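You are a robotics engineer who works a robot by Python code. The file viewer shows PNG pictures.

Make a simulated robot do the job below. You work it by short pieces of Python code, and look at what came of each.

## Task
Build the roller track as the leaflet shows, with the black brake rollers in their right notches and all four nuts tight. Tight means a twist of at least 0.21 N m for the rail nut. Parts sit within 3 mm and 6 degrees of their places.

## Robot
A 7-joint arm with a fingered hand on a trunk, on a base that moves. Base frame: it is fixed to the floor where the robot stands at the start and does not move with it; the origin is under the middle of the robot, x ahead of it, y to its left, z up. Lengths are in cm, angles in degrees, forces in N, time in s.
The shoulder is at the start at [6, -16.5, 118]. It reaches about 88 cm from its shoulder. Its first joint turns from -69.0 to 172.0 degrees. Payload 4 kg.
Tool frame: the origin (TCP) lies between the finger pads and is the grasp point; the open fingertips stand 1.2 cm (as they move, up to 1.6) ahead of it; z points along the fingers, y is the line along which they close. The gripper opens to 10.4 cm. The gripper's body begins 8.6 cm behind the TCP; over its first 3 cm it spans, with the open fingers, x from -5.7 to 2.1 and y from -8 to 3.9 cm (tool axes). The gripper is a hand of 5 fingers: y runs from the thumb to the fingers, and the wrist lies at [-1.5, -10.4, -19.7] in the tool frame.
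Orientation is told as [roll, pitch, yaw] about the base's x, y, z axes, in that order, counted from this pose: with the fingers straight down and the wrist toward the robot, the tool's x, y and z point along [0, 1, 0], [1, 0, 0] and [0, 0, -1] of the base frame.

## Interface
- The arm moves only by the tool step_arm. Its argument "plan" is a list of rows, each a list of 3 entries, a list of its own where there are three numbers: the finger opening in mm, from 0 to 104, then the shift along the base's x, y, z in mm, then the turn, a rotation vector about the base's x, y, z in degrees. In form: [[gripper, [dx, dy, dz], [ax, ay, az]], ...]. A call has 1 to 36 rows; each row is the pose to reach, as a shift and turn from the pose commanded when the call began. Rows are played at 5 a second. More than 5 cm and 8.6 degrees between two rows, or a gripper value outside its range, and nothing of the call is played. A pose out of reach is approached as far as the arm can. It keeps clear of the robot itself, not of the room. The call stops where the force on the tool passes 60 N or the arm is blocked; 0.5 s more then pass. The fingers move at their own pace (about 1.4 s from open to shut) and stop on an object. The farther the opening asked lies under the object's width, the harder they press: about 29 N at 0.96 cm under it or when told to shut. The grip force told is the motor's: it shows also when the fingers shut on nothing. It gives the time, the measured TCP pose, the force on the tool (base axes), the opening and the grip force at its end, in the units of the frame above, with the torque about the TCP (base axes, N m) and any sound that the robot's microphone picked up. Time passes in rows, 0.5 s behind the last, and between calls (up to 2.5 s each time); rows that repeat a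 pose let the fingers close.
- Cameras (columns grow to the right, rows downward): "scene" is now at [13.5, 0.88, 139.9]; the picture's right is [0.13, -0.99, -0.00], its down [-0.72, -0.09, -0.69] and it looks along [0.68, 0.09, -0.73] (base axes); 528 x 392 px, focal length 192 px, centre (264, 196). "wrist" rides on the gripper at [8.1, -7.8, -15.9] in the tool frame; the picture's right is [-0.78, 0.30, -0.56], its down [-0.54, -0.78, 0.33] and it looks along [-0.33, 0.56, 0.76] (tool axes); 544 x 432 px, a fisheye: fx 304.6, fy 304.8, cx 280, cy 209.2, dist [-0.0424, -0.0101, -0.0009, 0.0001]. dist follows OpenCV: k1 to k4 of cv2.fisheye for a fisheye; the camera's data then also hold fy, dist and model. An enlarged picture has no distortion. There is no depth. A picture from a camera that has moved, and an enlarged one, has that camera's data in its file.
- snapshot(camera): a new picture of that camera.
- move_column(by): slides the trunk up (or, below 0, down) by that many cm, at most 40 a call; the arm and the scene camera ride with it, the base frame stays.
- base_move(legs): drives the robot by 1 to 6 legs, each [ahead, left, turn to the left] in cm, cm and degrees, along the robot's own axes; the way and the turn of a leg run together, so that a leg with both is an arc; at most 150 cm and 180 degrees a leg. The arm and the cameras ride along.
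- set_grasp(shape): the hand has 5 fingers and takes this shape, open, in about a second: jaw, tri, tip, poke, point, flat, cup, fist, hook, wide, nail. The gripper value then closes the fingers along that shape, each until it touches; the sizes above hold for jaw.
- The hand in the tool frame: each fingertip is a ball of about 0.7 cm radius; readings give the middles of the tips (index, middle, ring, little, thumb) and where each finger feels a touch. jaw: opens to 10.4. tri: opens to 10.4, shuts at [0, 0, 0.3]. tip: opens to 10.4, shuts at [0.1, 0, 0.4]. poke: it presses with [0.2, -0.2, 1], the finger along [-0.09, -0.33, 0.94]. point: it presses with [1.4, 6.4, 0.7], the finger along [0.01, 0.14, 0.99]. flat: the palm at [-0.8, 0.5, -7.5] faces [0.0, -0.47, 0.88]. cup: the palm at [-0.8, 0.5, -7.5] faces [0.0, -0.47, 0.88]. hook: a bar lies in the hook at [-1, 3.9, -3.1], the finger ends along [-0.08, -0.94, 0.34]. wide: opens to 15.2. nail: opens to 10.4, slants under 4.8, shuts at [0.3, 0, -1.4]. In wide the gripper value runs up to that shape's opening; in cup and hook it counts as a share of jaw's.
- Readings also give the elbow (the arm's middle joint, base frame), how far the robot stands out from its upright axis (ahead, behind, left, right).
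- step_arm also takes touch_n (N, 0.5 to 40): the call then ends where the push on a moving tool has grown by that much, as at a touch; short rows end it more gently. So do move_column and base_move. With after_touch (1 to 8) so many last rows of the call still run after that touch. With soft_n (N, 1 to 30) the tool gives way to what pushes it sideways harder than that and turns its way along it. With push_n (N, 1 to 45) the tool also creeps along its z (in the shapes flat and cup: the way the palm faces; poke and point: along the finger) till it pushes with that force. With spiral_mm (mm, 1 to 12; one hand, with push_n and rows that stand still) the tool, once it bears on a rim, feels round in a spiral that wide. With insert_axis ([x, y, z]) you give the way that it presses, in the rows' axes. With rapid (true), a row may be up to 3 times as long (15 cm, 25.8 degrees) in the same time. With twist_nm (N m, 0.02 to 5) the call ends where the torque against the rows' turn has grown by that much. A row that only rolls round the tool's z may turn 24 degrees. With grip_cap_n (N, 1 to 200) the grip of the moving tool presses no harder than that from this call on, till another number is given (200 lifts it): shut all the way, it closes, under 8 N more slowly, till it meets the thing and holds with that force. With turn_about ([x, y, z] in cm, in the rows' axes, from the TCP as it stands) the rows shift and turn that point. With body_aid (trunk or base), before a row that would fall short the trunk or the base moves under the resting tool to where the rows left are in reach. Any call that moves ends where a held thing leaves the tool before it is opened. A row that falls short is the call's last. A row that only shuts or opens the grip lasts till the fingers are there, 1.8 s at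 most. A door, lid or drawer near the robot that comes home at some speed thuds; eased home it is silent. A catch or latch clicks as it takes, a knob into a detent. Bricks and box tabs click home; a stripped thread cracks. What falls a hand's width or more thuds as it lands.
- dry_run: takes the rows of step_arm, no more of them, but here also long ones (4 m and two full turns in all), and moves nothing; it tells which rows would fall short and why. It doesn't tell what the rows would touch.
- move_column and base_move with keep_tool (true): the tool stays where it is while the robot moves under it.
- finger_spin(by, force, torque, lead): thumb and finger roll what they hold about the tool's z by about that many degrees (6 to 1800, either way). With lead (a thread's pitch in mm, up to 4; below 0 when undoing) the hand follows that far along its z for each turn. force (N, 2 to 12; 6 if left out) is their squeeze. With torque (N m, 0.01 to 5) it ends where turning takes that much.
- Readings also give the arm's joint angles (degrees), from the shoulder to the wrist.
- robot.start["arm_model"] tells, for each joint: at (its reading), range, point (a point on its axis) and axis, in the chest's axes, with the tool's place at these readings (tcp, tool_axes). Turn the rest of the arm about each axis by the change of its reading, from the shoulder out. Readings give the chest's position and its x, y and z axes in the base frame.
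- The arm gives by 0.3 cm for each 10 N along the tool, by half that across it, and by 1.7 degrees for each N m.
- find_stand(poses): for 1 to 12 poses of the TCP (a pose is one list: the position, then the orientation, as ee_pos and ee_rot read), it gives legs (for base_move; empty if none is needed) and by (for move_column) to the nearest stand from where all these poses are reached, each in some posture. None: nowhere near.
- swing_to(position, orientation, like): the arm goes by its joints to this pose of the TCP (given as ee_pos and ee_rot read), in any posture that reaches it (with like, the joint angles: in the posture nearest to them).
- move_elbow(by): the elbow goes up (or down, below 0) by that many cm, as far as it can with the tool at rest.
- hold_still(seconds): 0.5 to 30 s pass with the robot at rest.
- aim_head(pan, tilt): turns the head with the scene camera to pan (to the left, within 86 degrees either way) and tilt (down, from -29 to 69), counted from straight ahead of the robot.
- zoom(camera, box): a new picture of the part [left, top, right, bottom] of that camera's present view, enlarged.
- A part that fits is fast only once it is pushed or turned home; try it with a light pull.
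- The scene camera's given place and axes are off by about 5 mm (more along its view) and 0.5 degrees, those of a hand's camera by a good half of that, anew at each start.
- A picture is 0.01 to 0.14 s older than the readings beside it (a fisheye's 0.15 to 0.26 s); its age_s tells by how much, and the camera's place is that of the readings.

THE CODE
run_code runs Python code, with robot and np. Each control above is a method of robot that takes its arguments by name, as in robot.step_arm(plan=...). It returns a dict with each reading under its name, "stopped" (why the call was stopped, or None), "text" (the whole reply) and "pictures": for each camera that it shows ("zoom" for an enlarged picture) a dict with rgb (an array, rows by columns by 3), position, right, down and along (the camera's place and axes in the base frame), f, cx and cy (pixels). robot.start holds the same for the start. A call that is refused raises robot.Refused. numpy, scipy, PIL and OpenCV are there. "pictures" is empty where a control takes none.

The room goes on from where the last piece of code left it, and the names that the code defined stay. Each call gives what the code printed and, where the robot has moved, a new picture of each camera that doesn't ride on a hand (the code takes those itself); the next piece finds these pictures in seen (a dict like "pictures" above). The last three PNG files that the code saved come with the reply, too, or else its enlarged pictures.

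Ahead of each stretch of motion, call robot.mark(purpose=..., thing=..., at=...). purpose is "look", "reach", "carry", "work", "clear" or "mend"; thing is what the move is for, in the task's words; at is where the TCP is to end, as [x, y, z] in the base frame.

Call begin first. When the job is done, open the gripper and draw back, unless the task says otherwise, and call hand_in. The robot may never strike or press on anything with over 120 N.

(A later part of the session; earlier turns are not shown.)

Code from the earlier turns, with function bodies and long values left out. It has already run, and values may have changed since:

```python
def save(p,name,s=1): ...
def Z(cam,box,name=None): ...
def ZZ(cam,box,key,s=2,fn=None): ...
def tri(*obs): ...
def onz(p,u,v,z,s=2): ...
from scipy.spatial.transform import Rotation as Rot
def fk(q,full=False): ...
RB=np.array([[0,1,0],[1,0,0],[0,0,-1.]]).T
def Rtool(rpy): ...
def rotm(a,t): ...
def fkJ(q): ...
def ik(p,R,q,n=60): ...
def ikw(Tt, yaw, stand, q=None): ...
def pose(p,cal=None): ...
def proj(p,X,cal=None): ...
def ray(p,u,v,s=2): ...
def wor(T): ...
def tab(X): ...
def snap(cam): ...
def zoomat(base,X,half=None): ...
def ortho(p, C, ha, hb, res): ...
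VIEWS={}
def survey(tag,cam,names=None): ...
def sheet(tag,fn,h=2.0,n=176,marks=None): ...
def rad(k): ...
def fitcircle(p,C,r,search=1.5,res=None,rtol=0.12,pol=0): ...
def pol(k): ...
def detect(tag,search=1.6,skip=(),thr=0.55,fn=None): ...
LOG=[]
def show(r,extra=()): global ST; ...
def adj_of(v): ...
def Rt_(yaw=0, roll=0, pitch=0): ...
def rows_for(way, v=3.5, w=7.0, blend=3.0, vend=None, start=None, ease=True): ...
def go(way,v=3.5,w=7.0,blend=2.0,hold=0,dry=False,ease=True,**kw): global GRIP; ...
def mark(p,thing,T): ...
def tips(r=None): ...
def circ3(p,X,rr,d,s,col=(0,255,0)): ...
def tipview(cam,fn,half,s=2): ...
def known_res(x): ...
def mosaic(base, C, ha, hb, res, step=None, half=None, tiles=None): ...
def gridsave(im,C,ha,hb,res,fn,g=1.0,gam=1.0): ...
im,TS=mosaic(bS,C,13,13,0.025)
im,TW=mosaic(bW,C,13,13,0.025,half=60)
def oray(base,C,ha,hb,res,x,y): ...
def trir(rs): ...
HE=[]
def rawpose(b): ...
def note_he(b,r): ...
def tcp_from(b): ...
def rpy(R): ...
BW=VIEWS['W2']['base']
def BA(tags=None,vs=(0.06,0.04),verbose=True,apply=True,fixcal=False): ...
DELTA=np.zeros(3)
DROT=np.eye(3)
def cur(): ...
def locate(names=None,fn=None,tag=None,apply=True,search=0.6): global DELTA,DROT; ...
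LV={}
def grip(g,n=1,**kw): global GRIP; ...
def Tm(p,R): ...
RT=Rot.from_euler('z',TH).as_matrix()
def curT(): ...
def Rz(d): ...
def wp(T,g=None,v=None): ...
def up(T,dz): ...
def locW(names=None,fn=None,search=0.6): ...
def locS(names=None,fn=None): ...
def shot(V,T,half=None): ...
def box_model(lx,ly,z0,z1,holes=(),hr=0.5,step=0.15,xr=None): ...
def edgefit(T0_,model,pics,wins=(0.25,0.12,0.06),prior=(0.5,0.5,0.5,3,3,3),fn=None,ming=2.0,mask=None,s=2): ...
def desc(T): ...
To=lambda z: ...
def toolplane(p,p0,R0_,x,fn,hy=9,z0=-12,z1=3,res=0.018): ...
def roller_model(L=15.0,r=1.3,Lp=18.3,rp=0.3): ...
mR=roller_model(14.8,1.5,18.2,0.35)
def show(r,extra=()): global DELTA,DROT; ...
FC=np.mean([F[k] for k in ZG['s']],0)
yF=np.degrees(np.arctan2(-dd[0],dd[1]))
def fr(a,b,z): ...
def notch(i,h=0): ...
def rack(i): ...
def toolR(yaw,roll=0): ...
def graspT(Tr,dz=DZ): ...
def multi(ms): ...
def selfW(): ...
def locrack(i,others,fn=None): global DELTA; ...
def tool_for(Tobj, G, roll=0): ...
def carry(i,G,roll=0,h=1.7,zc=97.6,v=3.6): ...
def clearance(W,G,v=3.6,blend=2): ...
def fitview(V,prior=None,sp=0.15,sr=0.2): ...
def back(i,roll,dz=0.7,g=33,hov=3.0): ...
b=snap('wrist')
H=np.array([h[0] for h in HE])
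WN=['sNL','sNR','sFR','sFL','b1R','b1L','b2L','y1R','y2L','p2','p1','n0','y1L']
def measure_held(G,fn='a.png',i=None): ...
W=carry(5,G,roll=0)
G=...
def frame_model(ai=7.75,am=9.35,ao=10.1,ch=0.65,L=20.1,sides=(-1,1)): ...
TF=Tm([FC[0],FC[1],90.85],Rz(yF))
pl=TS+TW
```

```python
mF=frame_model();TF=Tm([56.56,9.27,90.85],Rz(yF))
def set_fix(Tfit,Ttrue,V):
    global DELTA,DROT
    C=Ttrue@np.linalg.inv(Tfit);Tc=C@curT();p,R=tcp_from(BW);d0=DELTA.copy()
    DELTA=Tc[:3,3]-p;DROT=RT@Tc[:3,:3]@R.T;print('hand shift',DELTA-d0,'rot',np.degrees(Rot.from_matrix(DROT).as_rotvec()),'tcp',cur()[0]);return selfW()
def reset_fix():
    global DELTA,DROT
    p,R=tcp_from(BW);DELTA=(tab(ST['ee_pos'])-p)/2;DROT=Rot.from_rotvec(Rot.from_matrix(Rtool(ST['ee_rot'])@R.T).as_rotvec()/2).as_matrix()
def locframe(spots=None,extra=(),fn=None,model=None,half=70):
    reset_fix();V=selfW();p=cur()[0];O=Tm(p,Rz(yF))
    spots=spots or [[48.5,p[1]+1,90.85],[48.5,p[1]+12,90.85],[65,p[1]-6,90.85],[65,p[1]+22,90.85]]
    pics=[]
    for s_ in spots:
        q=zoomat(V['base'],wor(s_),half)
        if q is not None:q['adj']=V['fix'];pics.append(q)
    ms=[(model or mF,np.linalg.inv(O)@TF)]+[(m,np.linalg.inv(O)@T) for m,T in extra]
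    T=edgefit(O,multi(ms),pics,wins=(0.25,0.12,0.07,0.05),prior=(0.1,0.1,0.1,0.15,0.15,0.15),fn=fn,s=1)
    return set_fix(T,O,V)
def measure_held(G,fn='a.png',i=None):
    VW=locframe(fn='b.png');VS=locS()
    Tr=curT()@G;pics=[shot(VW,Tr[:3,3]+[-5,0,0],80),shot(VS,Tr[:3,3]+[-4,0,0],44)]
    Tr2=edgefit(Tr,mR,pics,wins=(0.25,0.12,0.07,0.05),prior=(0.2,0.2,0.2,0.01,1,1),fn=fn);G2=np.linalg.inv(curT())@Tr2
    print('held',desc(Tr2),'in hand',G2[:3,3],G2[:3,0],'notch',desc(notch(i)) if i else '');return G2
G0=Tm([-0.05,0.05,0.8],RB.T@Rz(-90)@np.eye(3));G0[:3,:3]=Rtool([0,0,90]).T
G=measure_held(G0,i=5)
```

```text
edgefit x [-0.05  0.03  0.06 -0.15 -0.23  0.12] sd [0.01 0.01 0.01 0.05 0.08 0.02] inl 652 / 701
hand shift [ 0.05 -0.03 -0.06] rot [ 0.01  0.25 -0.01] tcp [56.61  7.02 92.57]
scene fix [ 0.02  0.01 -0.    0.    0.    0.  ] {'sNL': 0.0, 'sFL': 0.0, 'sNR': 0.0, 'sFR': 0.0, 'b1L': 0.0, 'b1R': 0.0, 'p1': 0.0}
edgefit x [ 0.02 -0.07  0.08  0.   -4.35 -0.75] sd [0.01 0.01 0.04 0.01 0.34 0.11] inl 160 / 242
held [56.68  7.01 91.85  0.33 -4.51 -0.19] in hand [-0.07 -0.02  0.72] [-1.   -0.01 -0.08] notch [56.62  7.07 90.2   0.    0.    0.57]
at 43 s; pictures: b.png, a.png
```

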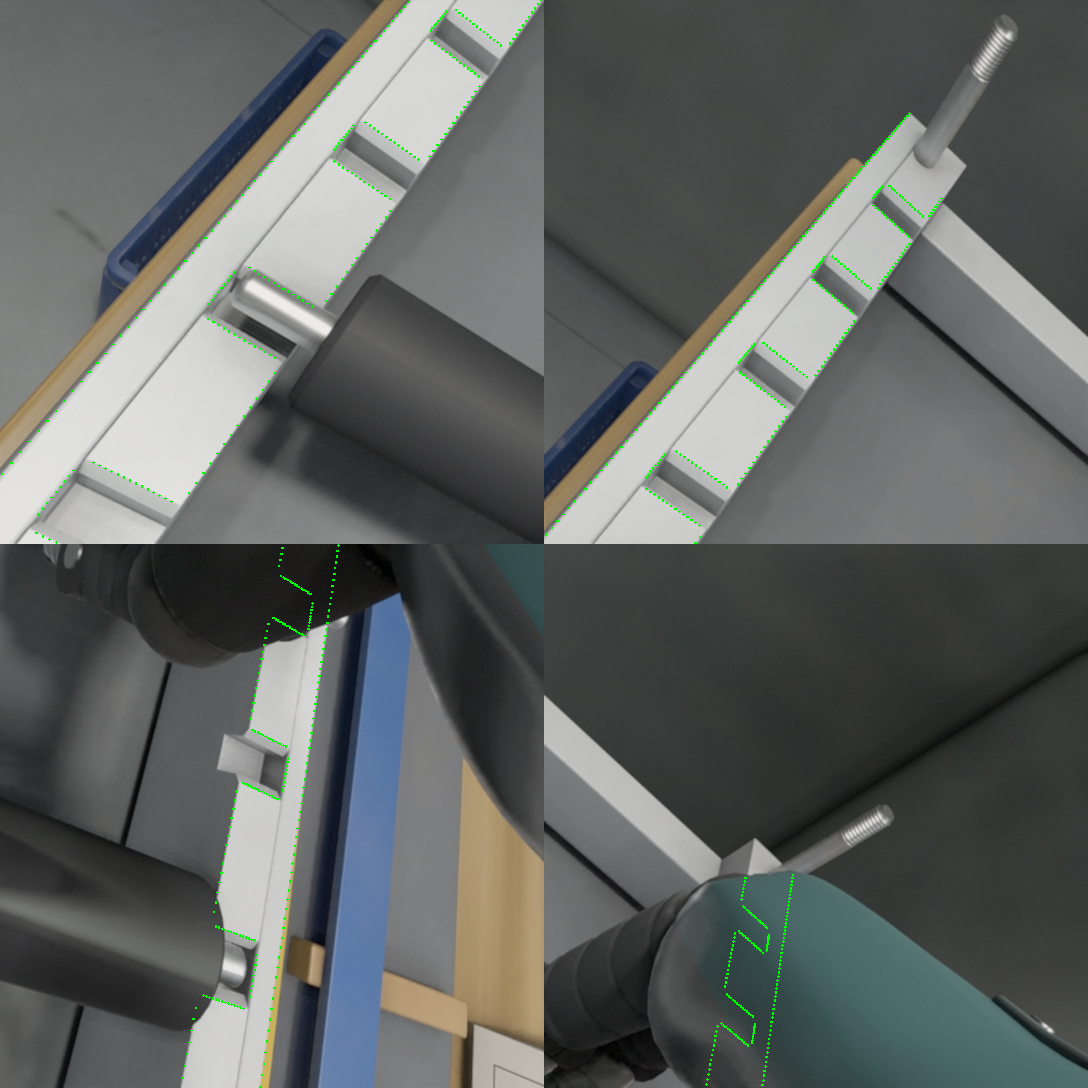

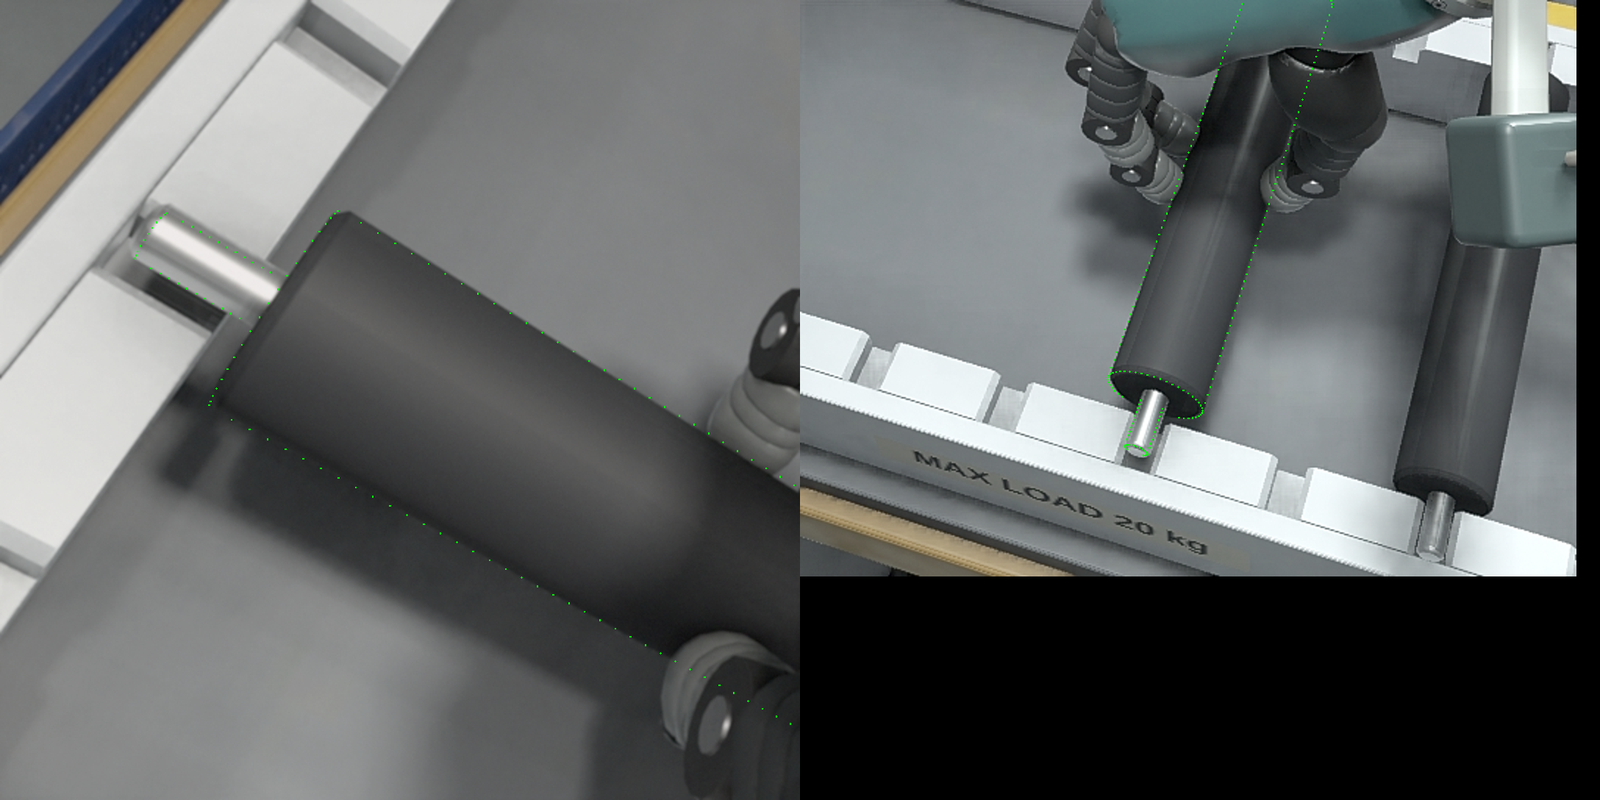

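```python
import io,contextlib,re
def quiet(f,*a,**k):
    s=io.StringIO()
    with contextlib.redirect_stdout(s):o=f(*a,**k)
    return o,s.getvalue()
def Ry(d): return Rot.from_euler('y',d,degrees=True).as_matrix()
def roller_model2(L=14.8,r=1.5,Lp=18.2,rp=0.35,c=0.1,cp=0.07):
    def m(cam):
        P=[];D=[];d=np.hypot(cam[1],cam[2]);ph=np.arctan2(cam[2],cam[1])
        for rr,xs in((r,np.arange(-L/2+0.3,L/2-0.2,0.25)),(rp,np.r_[np.arange(L/2+0.2,Lp/2-0.15,0.1),-np.arange(L/2+0.2,Lp/2-0.15,0.1)])):
            al=np.arccos(rr/d)
            for sg in(1,-1):
                for x in xs:
                    if rr==rp and np.sign(x)*cam[0]<L/2 and (abs(x)-L/2)<(r-rp)*(L/2-np.sign(x)*cam[0])/d+0.1:continue
                    P.append([x,rr*np.cos(ph+sg*al),rr*np.sin(ph+sg*al)]);D.append([1,0,0])
        for sx in(1,-1):
            e=(sx*cam[0]-L/2)/d
            for rr,x,n,cc in((r,L/2,60,c),(rp,Lp/2,28,cp)):
                for t in np.linspace(-np.pi,np.pi,n,endpoint=False):
                    if e<0.15:
                        if abs(t)>1.1:continue
                        q=(x,rr-cc) if e>-0.9 else (x-cc,rr)
                    else:
                        if abs(t)<1.9 or (rr==r and abs(t)>2.8):continue
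                        q=(x,rr-cc) if e<1 else (x-cc,rr)
                    P.append([sx*q[0],q[1]*np.cos(ph+t),q[1]*np.sin(ph+t)]);D.append([0,-np.sin(ph+t),np.cos(ph+t)])
        return np.array(P),np.array(D)
    return m
mR=roller_model2()
def fit_held(G,VW,VS,fn='a.png',starts=(-4,-2,0,2,4)):
    Tr=curT()@G;pics=[shot(VW,Tr[:3,3]+[-5,0,0],80),shot(VW,Tr[:3,3]+[-8,0,0],40),shot(VS,Tr[:3,3]+[-4,0,0],44)];best=None
    for s0 in starts:
        T,txt=quiet(edgefit,Tr@Tm([0,0,0],Ry(s0)),mR,pics,wins=(0.2,0.12,0.07,0.05),prior=(0.2,0.2,0.2,0.01,2,2));n=int(re.search(r'inl (\d+)',txt).group(1));print(s0,n,desc(T))
        if best is None or n>best[0]:best=(n,T)
    T,_=quiet(edgefit,best[1],mR,pics,wins=(0.05,),prior=(0.2,0.2,0.2,0.01,2,2),fn=fn,s=1);return T
VW=selfW();VS=locS()
Tr2=fit_held(G0,VW,VS);print(desc(Tr2))
```

```text
scene fix [ 0.02  0.01 -0.    0.    0.01  0.  ] {'sNL': 0.0, 'sFL': 0.0, 'sNR': 0.0, 'sFR': 0.0, 'b1L': 0.0, 'b1R': 0.0, 'p1': 0.0}
-4 205 [56.67  7.02 91.78  0.35 -4.26 -0.14]
-2 207 [56.67  7.03 91.79  0.34 -4.26 -0.14]
0 214 [56.64  7.04 91.69  0.3  -1.84  0.19]
2 147 [56.42  7.08 91.54  0.36  5.95  1.53]
4 147 [56.4   7.08 91.52  0.39  6.44  1.64]
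[56.64  7.04 91.69  0.3  -1.82  0.2 ]
at 43 s; pictures: a.png
```

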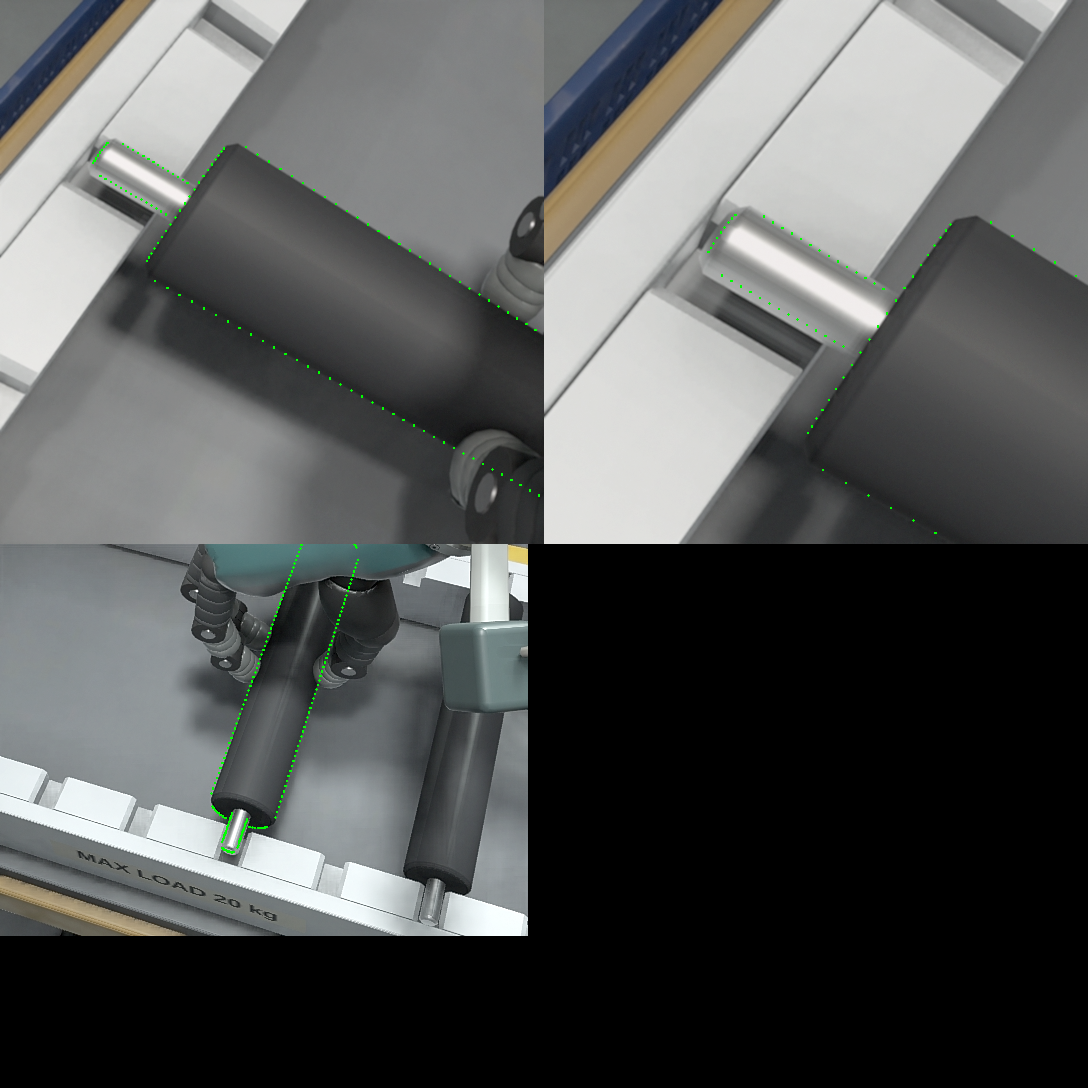

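```python
mR=roller_model2(rp=0.4,Lp=18.25)
Tr2=fit_held(G0,VW,VS,starts=(-4,-2,0));print(desc(Tr2))
```

```text
-4 261 [56.62  7.05 91.69  0.29 -1.51  0.64]
-2 262 [56.62  7.05 91.69  0.3  -1.5   0.64]
0 261 [56.62  7.05 91.69  0.3  -1.52  0.62]
[56.62  7.05 91.68  0.29 -1.44  0.67]
at 43 s; pictures: a.png
```

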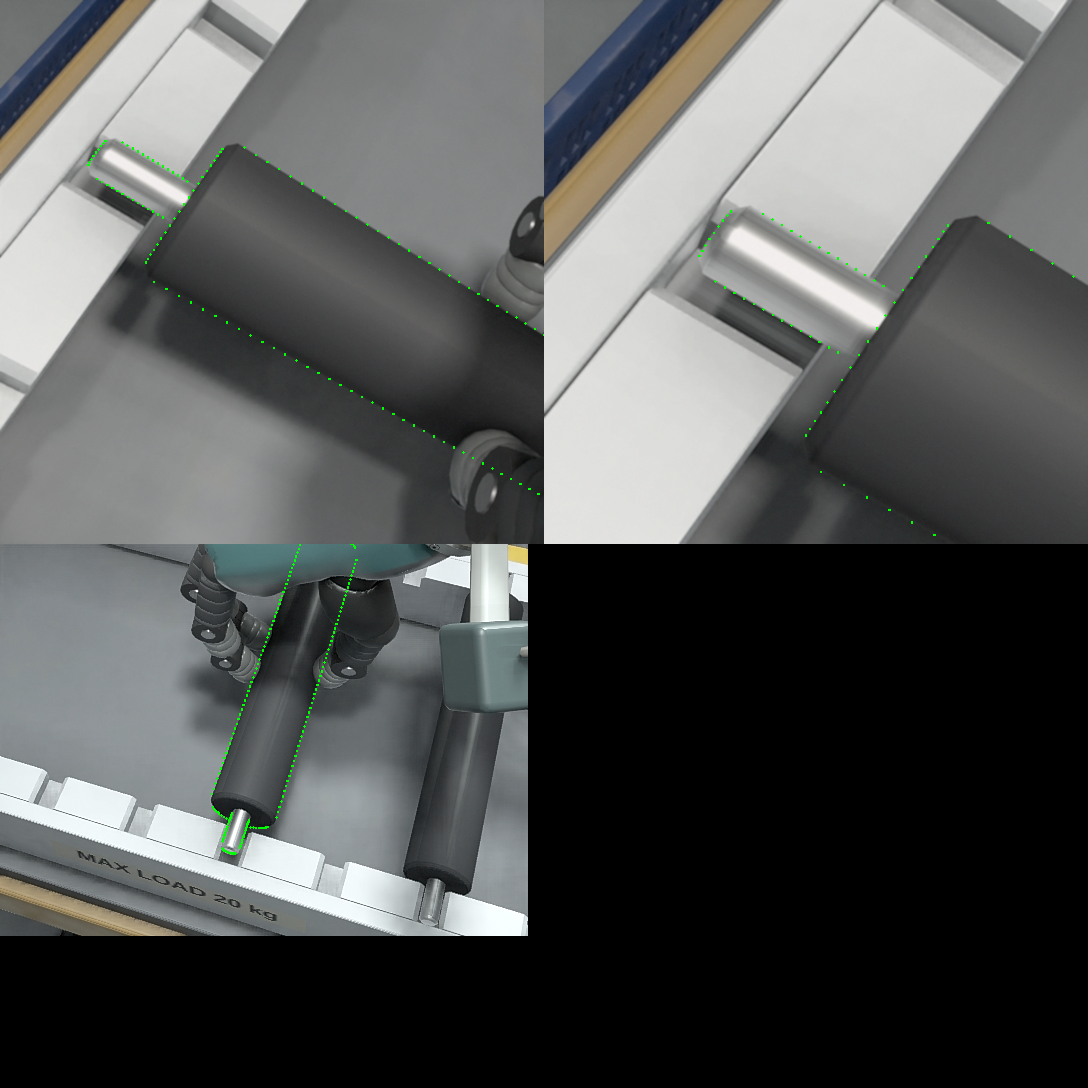

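```python
def notch(i,h=0): return Tm(fr(-0.03,15.4-4.4*(i-1),90.22+h),Rz(yF))
G=np.linalg.inv(curT())@Tr2
r=go([wp(tool_for(notch(5,1.15),G),None,0.35),wp(tool_for(notch(5,-0.35),G),None,0.4)],ease=False,touch_n=4)
print(desc(curT()@G));save(BW,'c.png',2)
```

```text
| stopped: stopped in row 4: the force on the tool changed by as much as was asked; the commanded pose now lies on the row's line, as far along as the tool got | tab [56.54  6.94 92.02] rot [ 0.9  0.1 90.7] F [-0.43  0.82 -1.6 ] M [-0.   -0.01  0.05] open 2.3 grip 15.4 q [64.8, 39.2, -70.9, 115.9, 80.1, -64.2, -9.4]
    touch: [[0.93, 1.41, 0.5], [-0.85, 1.43, 0.54], -, -, [0.04, -1.44, 0.41]]
    joints allow a turn about the tool's z of: [160.0, -180.0]
    stopped in row 4: the force on the tool changed by as much as was asked; the commanded pose now lies on the row's line, as far along as the tool got
    by camera [56.5   7.05 92.04] [ 1.03  0.13 90.75]
[56.51  7.02 91.14 -0.14 -0.24  0.85]
at 44 s; pictures: scene, c.png
```

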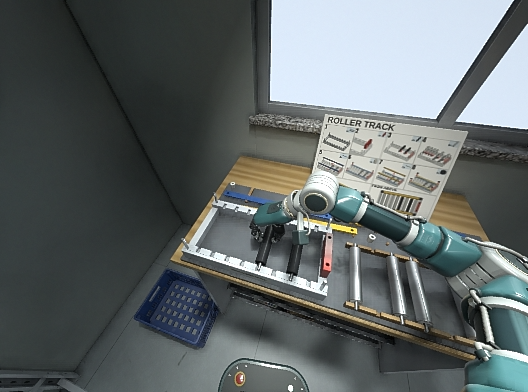

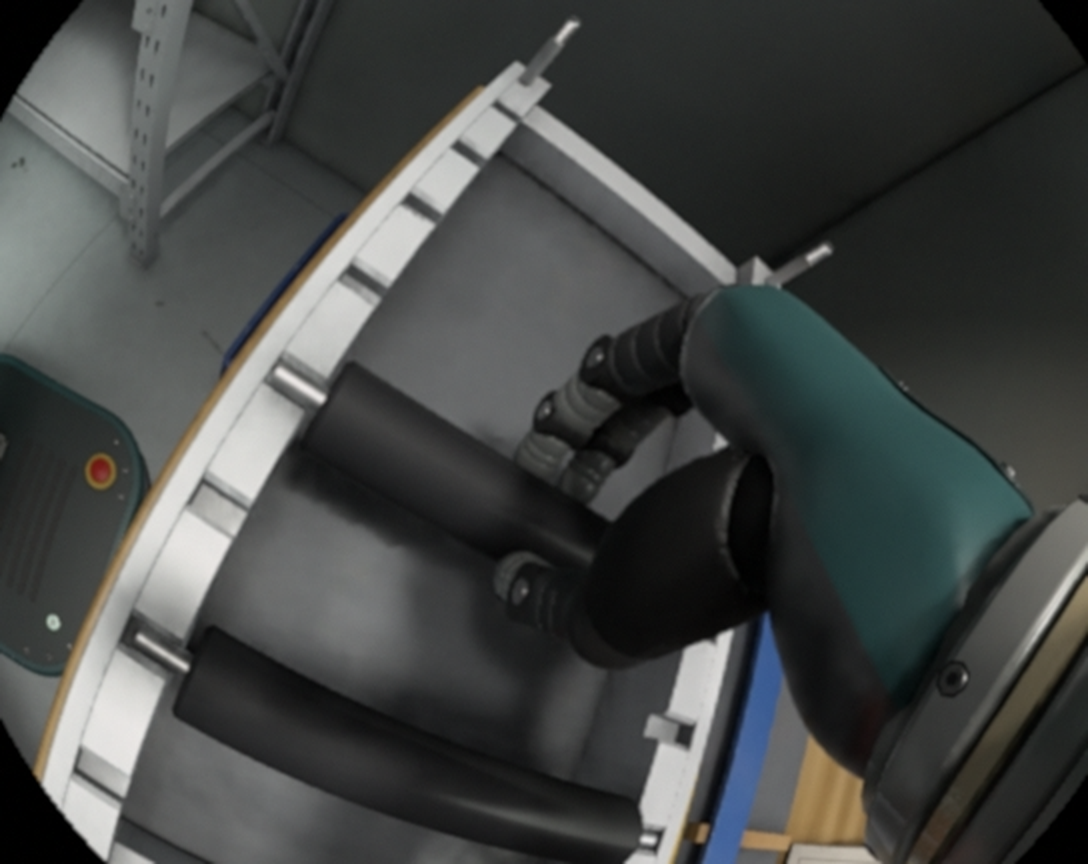

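```python
def measure_held(G,i=None,starts=(-1.5,0,1.5)):
    global VW,VS
    VW=locframe(fn='b.png');VS=locS()
    Tr2=fit_held(G,VW,VS,starts=starts);G2=np.linalg.inv(curT())@Tr2
    print('held',desc(Tr2),'in hand',G2[:3,3],G2[:3,0],'notch',desc(notch(i)) if i else '');return G2
G=measure_held(G,5)
save(shot(VW,[48,7,90.8],22),'c.png',2)
```

```text
edgefit x [-0.03  0.01  0.04 -0.07 -0.28  0.13] sd [0.01 0.01 0.01 0.05 0.07 0.02] inl 665 / 709
hand shift [ 0.03 -0.01 -0.04] rot [-0.    0.23 -0.15] tcp [56.56  6.99 91.99]
scene fix [ 0.02  0.01 -0.01  0.    0.01  0.  ] {'sNL': 0.0, 'sFL': 0.0, 'sNR': 0.0, 'sFR': 0.0, 'b1L': 0.0, 'b1R': 0.0, 'p1': 0.0}
-1.5 253 [56.48  6.94 91.11 -0.04  1.92  2.27]
0 257 [56.48  6.94 91.11 -0.02  1.98  2.3 ]
1.5 117 [56.45  6.93 91.05 -0.06  2.99  0.4 ]
held [56.48  6.94 91.11 -0.02  1.94  2.27] in hand [ 0.06 -0.04  0.88] [-1.    0.03  0.01] notch [56.59  7.07 90.22  0.    0.    0.57]
at 44 s; pictures: b.png, a.png, c.png
```

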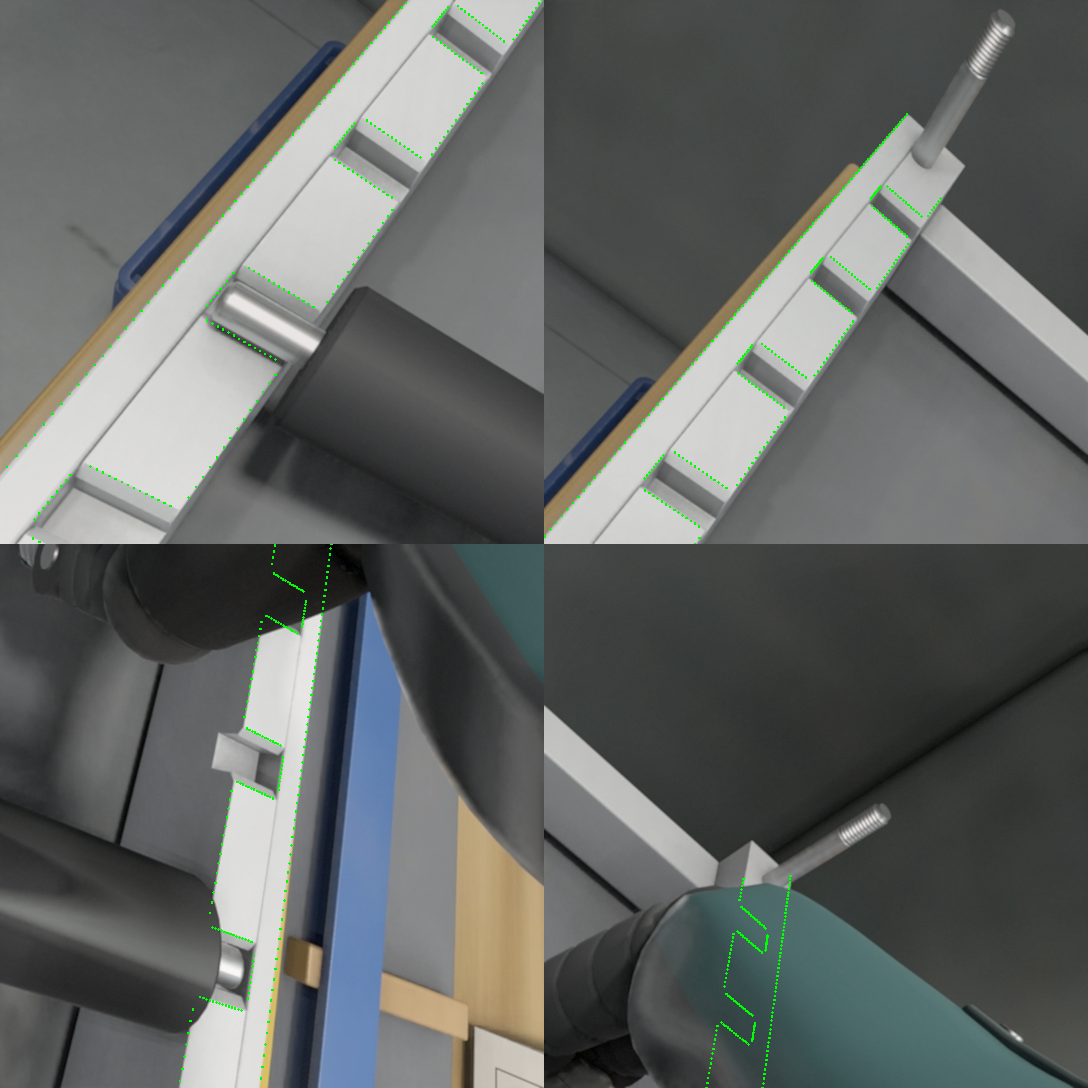

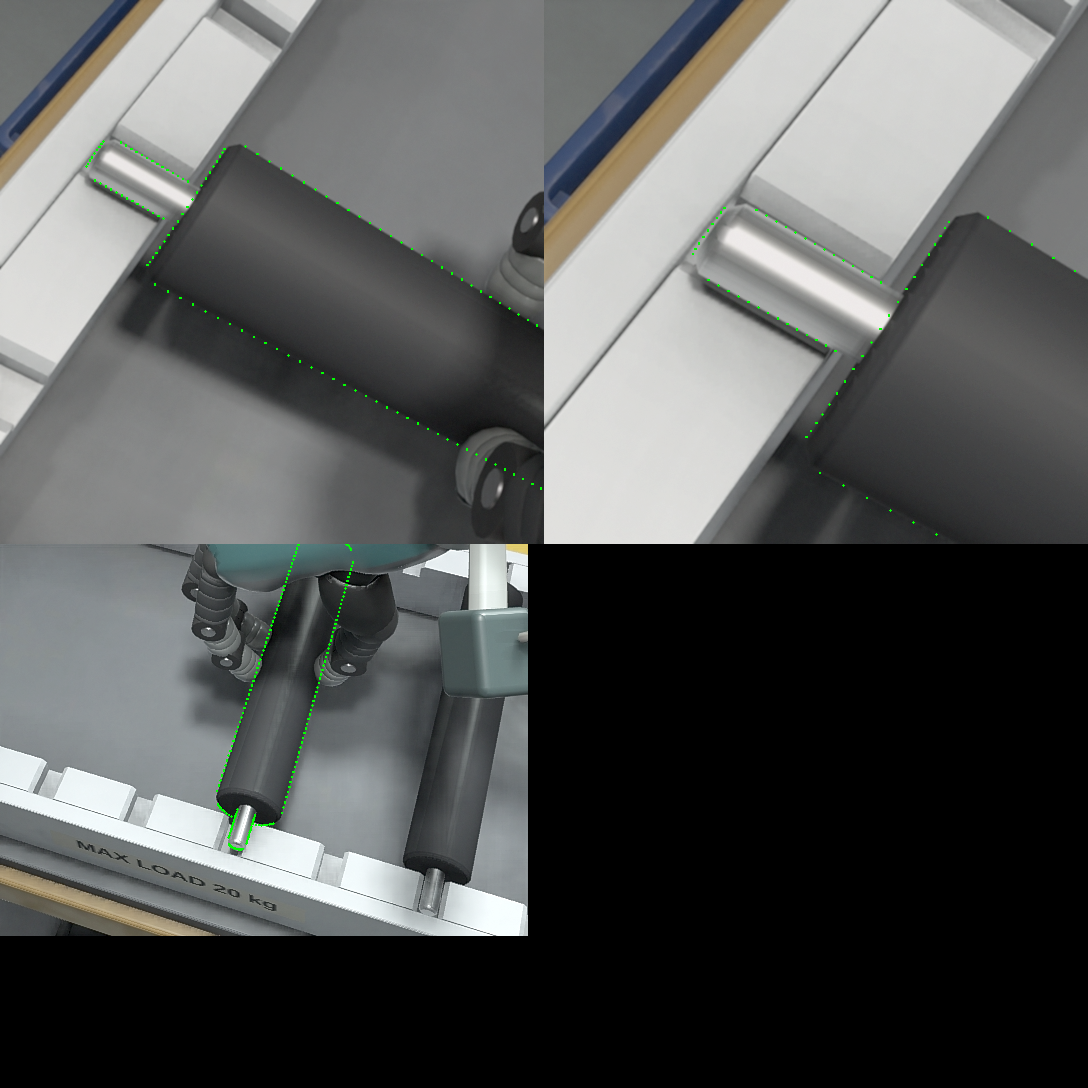

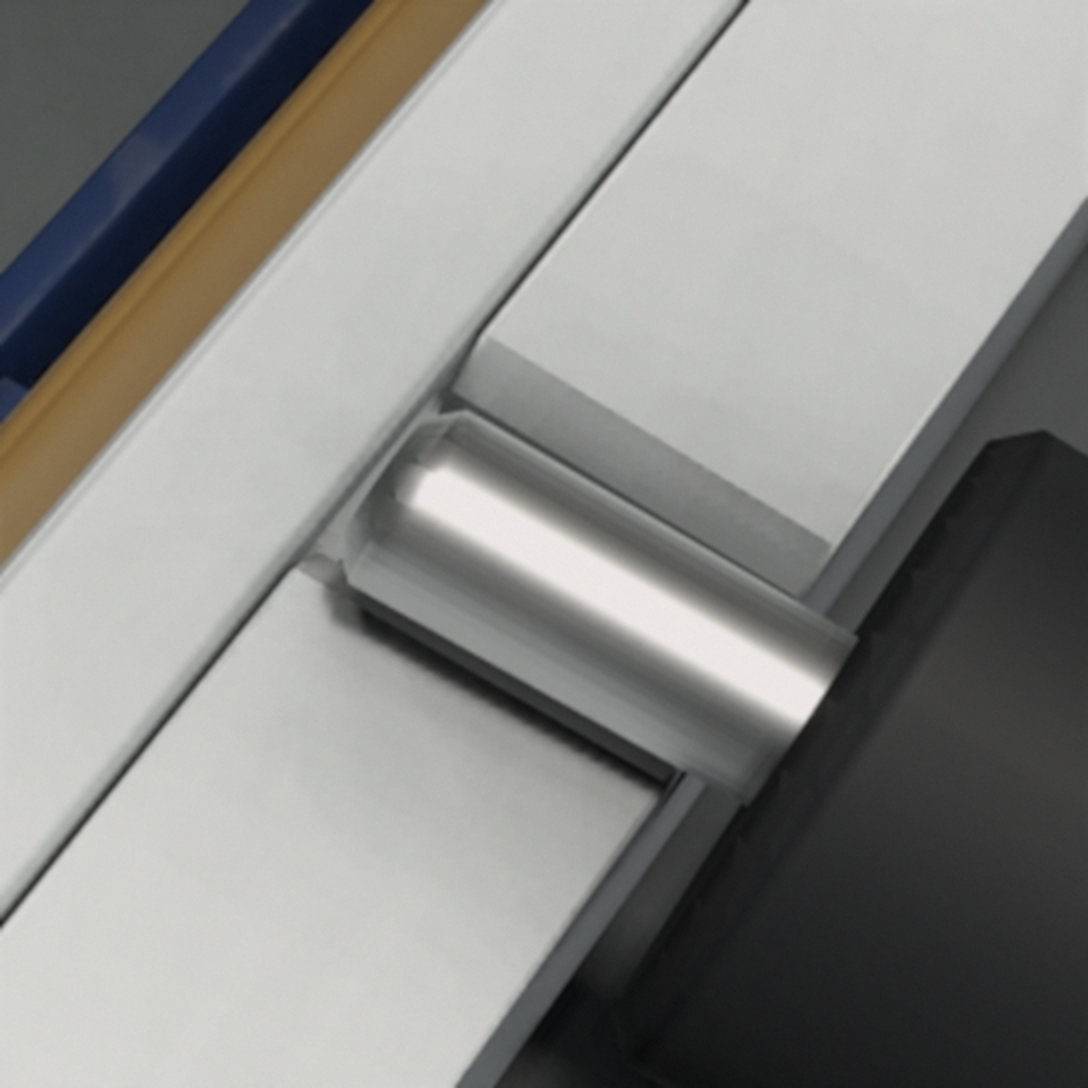

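```python
r=go([wp(tool_for(notch(5,0.9),G),None,0.3),wp(tool_for(notch(5,-0.35),G),None,0.35)],w=1.2,ease=False,touch_n=5)
print(desc(curT()@G));save(BW,'c.png',2)
```

```text
| stopped: stopped in row 6: the force on the tool changed by as much as was asked; the commanded pose now lies on the row's line, as far along as the tool got | tab [56.51  7.04 91.17] rot [-0.7  0.2 88.8] F [0.5  0.99 0.5 ] M [-0.   -0.01  0.01] open 2.3 grip 15.8 q [63.9, 39.5, -71.7, 117.2, 75.6, -63.2, -6.6]
    touch: [[0.83, 1.42, 0.48], [-0.92, 1.53, 0.49], -, -, [0.03, -1.42, 0.38]]
    joints allow a turn about the tool's z of: [150.0, -180.0]
    stopped in row 6: the force on the tool changed by as much as was asked; the commanded pose now lies on the row's line, as far along as the tool got
    by camera [56.69  7.05 91.18] [-0.76  0.22 88.82]
[56.55  7.   90.29 -0.25 -0.06  0.49]
at 46 s; pictures: scene, c.png
```

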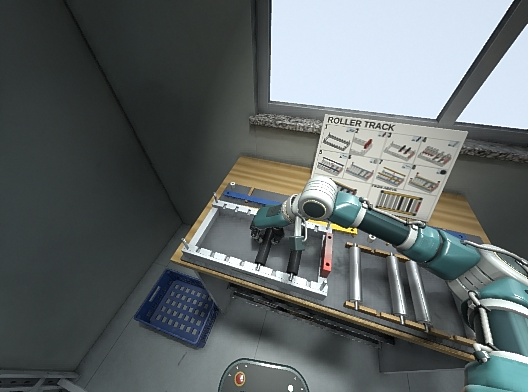

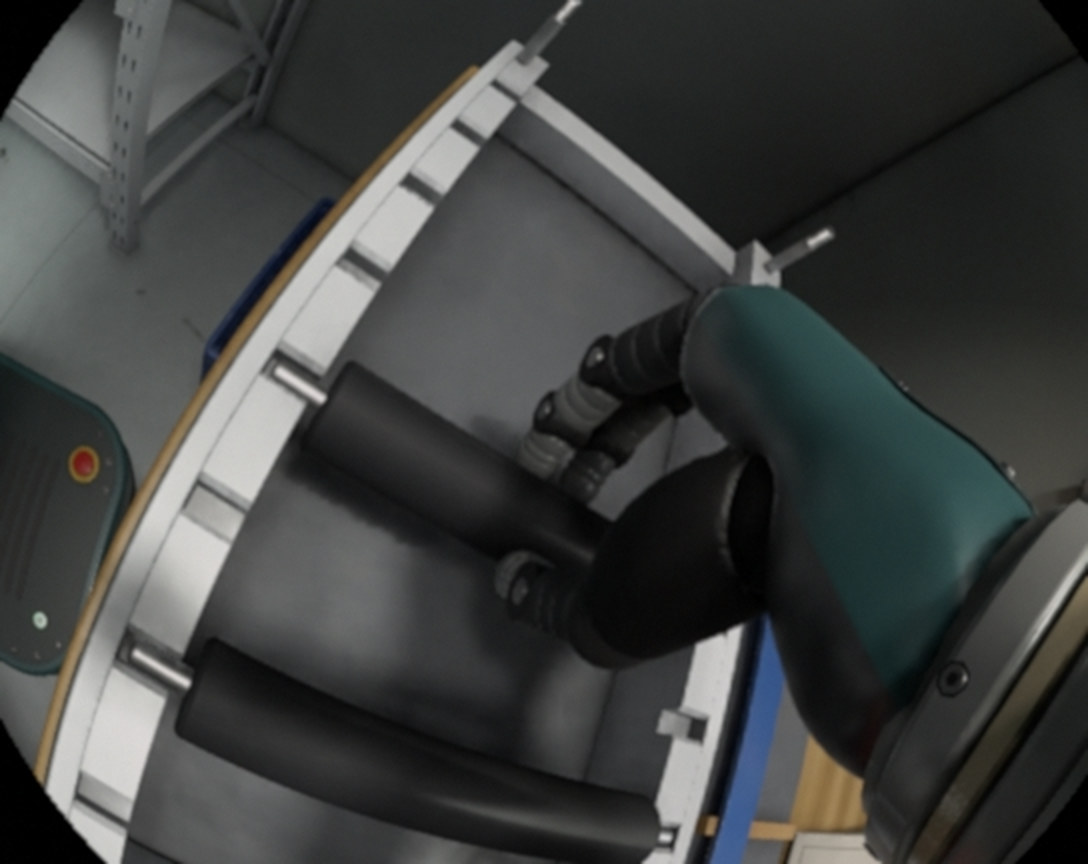

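```python
def rack(i): return Tm([55.85+0.04*(i-1),-18.25-5*(i-1),87.9],Rz(yF))
_show3=show
def show(r,extra=()):
    _show3(r,extra);reset_fix();return r
def along(T,d):
    T=T.copy();T[:3,3]+=T[:3,2]*d;return T
def fetch(i,roll,dz=0.55,g=37):
    T0c=curT();Tg=Tm(rack(i)[:3,3],toolR(90+yF,roll));Tg=along(Tg,-dz)
    Tu=along(T0c,-2.6);W=[wp(Tu,None,2.0)]
    if Tu[1,3]>0:
        Ta=Tg.copy();Ta[:3,3]=[T0c[0,3],max(Tu[1,3]-6,-2.5),96.6];Ta[:3,:3]=T0c[:3,:3];W.append(wp(Ta,g))
    else:
        Ta=Tu.copy();Ta[2,3]=96.8;W.append(wp(Ta,g))
    Th=along(Tg,-3.2)
    Tb=Tg.copy();Tb[:3,3]=[Tg[0,3],-16.5,96.8];W.append(wp(Tb,g))
    if Th[1,3]<-25:Tc=up(Th,1.8);Tc[1,3]+=1.5;W.append(wp(Tc,g))
    W+=[wp(Th,g,2.6),wp(Tg,g,0.9)]
    return W,Tg
def handclear(W,v=4.2,blend=2):
    rows=rows_for(W,v,7,blend);T0c=curT();m=9
    P=np.array([[0,0,0]]+[tab(r[1])/10 for r in rows])+T0c[:3,3]
    for a,b in zip(P[:-1],P[1:]):
        for t in np.linspace(0,1,10):
            q=a+(b-a)*t
            for y,u in((-2.7,-0.3),(2.6,-0.9),(4.0,0.0),(-3.6,1.6)):
                m=min(m,np.hypot(max(abs(q[1]+y+9.63)-0.9,0),max(q[2]+u-93.9,0))-0.8)
    return round(m,2),len(rows)
mark('clear','black brake roller',curT()[:3,3]+[0,0,3])
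grip(33,1)
W,Tg=fetch(1,0);print(handclear(W))
mark('reach','steel roller',Tg[:3,3])
if handclear(W)[0]>0.4:
    r=go(W,v=4.2)
    print(curT()[:3,3]-Tg[:3,3]);save(BW,'c.png',2)
```

```text
| stopped: None | tab [56.5   7.   91.13] rot [-0.7  0.3 88.7] F [-0.05 -0.41 -0.3 ] M [-0.02  0.01  0.01] open 3.41 grip 0.1 q [63.8, 39.5, -71.7, 117.2, 75.5, -63.2, -6.5]
    mean force: [0.0, 0.49, 0.31]
    fingertips: [[0.95, 2.34, 0.47], [-0.83, 2.44, 0.43], [-2.49, -0.71, -5.96], [-3.71, -0.75, -6.61], [-0.06, -2.43, 0.28]]
    joints allow a turn about the tool's z of: [150.0, -180.0]
    by camera [56.67  7.02 91.14] [-0.76  0.24 88.79]
(np.float64(0.97), 15)
| stopped: None | tab [ 55.84 -18.12  88.36] rot [-0.1  0.  90.4] F [ 0.19 -0.07  0.6 ] M [-0.02 -0.01 -0.02] open 3.71 grip 0.1 q [47.5, 81.4, -61.9, 120.6, 106.4, -55.2, -52.9]
    joints allow a turn about the tool's z of: [80.0, -160.0]
    by camera [ 55.98 -18.16  88.4 ] [-0.14  0.02 90.39]
[ 0.06  0.11 -0.07]
at 51 s; pictures: scene, c.png
```

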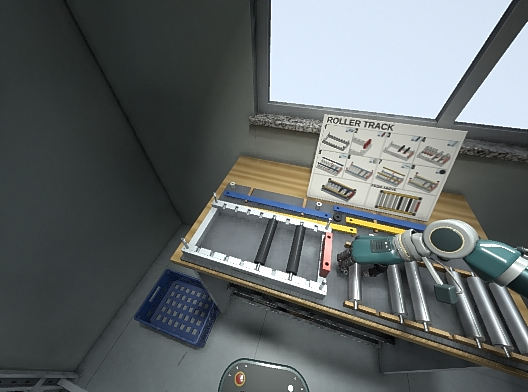

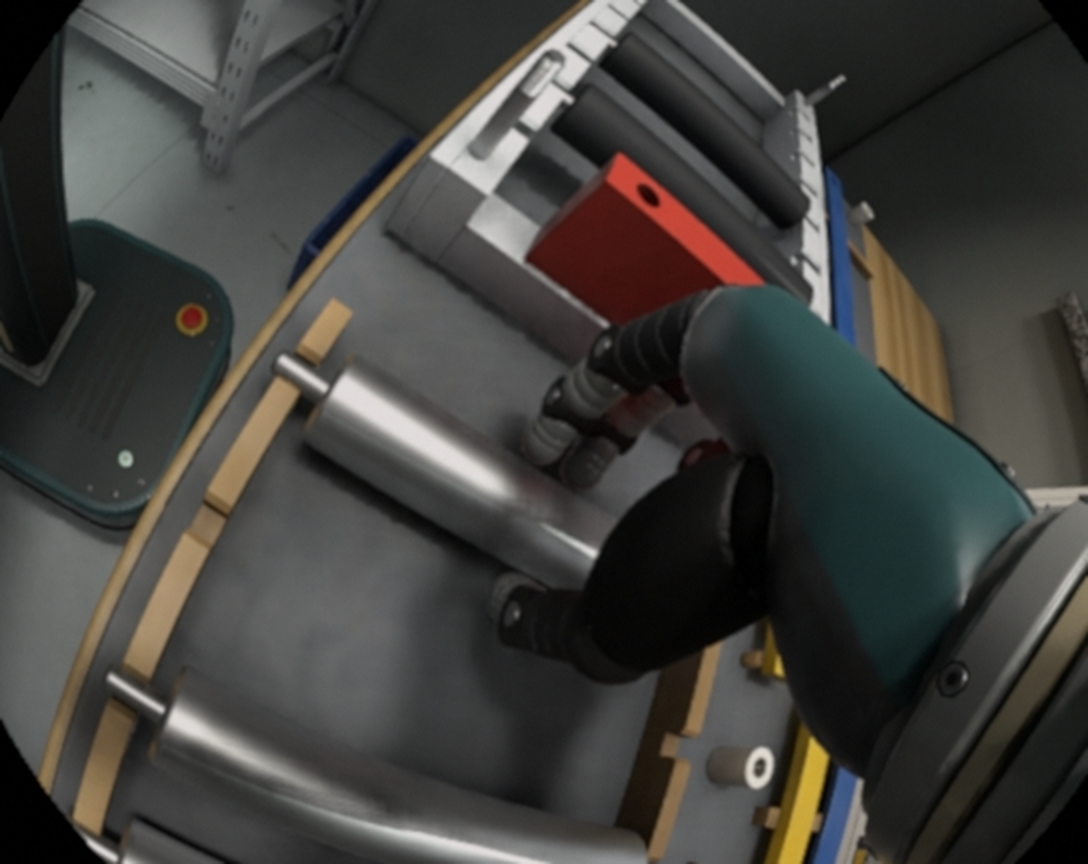

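```python
def take_and_hover(i,n,roll,h=1.7):
    global G
    r=grip(18,1,grip_cap_n=16)
    G=np.linalg.inv(curT())@rack(i);G[1,3]=-0.02;print('G',G[:3,3])
    W=carry(n,G,roll=roll,h=h);c=clearance(W,G);print(c)
    assert c[0]>0.7 and 2.0<r['opening']<2.9 and r['finger_force']>10
    mark('carry','steel roller',tool_for(notch(n),G,roll)[:3,3])
    r=go(W,v=3.8,hold=2)
    G=measure_held(G,n)
take_and_hover(1,6,0)
```

```text
| stopped: None | tab [ 55.84 -18.11  88.38] rot [-0.1  0.  90.4] F [ 0.32 -0.02  0.5 ] M [-0.03  0.   -0.01] open 2.64 grip 15.7 q [47.5, 81.4, -61.9, 120.6, 106.4, -55.2, -52.9]
    mean force: [-0.25, 0.38, 0.01]
    fingertips: [[0.92, 1.96, 0.42], [-1.0, 1.94, 0.22], [-2.55, -0.64, -5.96], [-3.57, -0.8, -6.64], [0.0, -2.04, 0.16]]
    touch: [[0.89, 1.44, 0.42], [-0.89, 1.36, 0.29], -, -, [0.0, -1.5, 0.39]]
    joints allow a turn about the tool's z of: [80.0, -160.0]
    by camera [ 55.98 -18.16  88.41] [-0.13  0.02 90.36]
G [ 0.06 -0.02  0.5 ]
(np.float64(1.64), 12)
| stopped: None | tab [56.62  2.74 92.44] rot [-0.1  0.  90.4] F [ 0.24  0.33 -1.9 ] M [-0.02 -0.02  0.01] open 2.58 grip 16.6 q [63.0, 46.6, -68.5, 119.7, 82.4, -63.8, -13.3]
    mean force: [0.0, -0.16, -1.91]
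    touch: [[0.86, 1.47, 0.37], [-0.89, 1.36, 0.36], -, -, [-0.06, -1.53, 0.45]]
    joints allow a turn about the tool's z of: [150.0, -180.0]
    by camera [56.56  2.84 92.42] [-0.05 -0.03 90.32]
edgefit x [-0.05  0.07  0.01  0.04 -0.37  0.07] sd [0.   0.   0.   0.02 0.03 0.01] inl 712 / 838
hand shift [ 0.05 -0.07 -0.01] rot [-0.18  0.3  -0.03] tcp [56.65  2.73 92.42]
scene fix [ 0.02  0.01 -0.01 -0.    0.    0.  ] {'sNL': 0.0, 'sFL': 0.0, 'sNR': 0.0, 'sFR': 0.01, 'b1L': 0.0, 'p1': 0.0}
-1.5 259 [56.54  2.63 91.87 -0.01 -0.17  0.35]
0 257 [56.54  2.63 91.87 -0.01 -0.15  0.36]
1.5 256 [56.54  2.63 91.87 -0.01 -0.15  0.36]
held [56.54  2.63 91.87 -0.01 -0.14  0.36] in hand [ 0.11 -0.1   0.56] [-1.    0.   -0.01] notch [56.63  2.67 90.22  0.    0.    0.57]
at 55 s; pictures: scene, b.png, a.png
```

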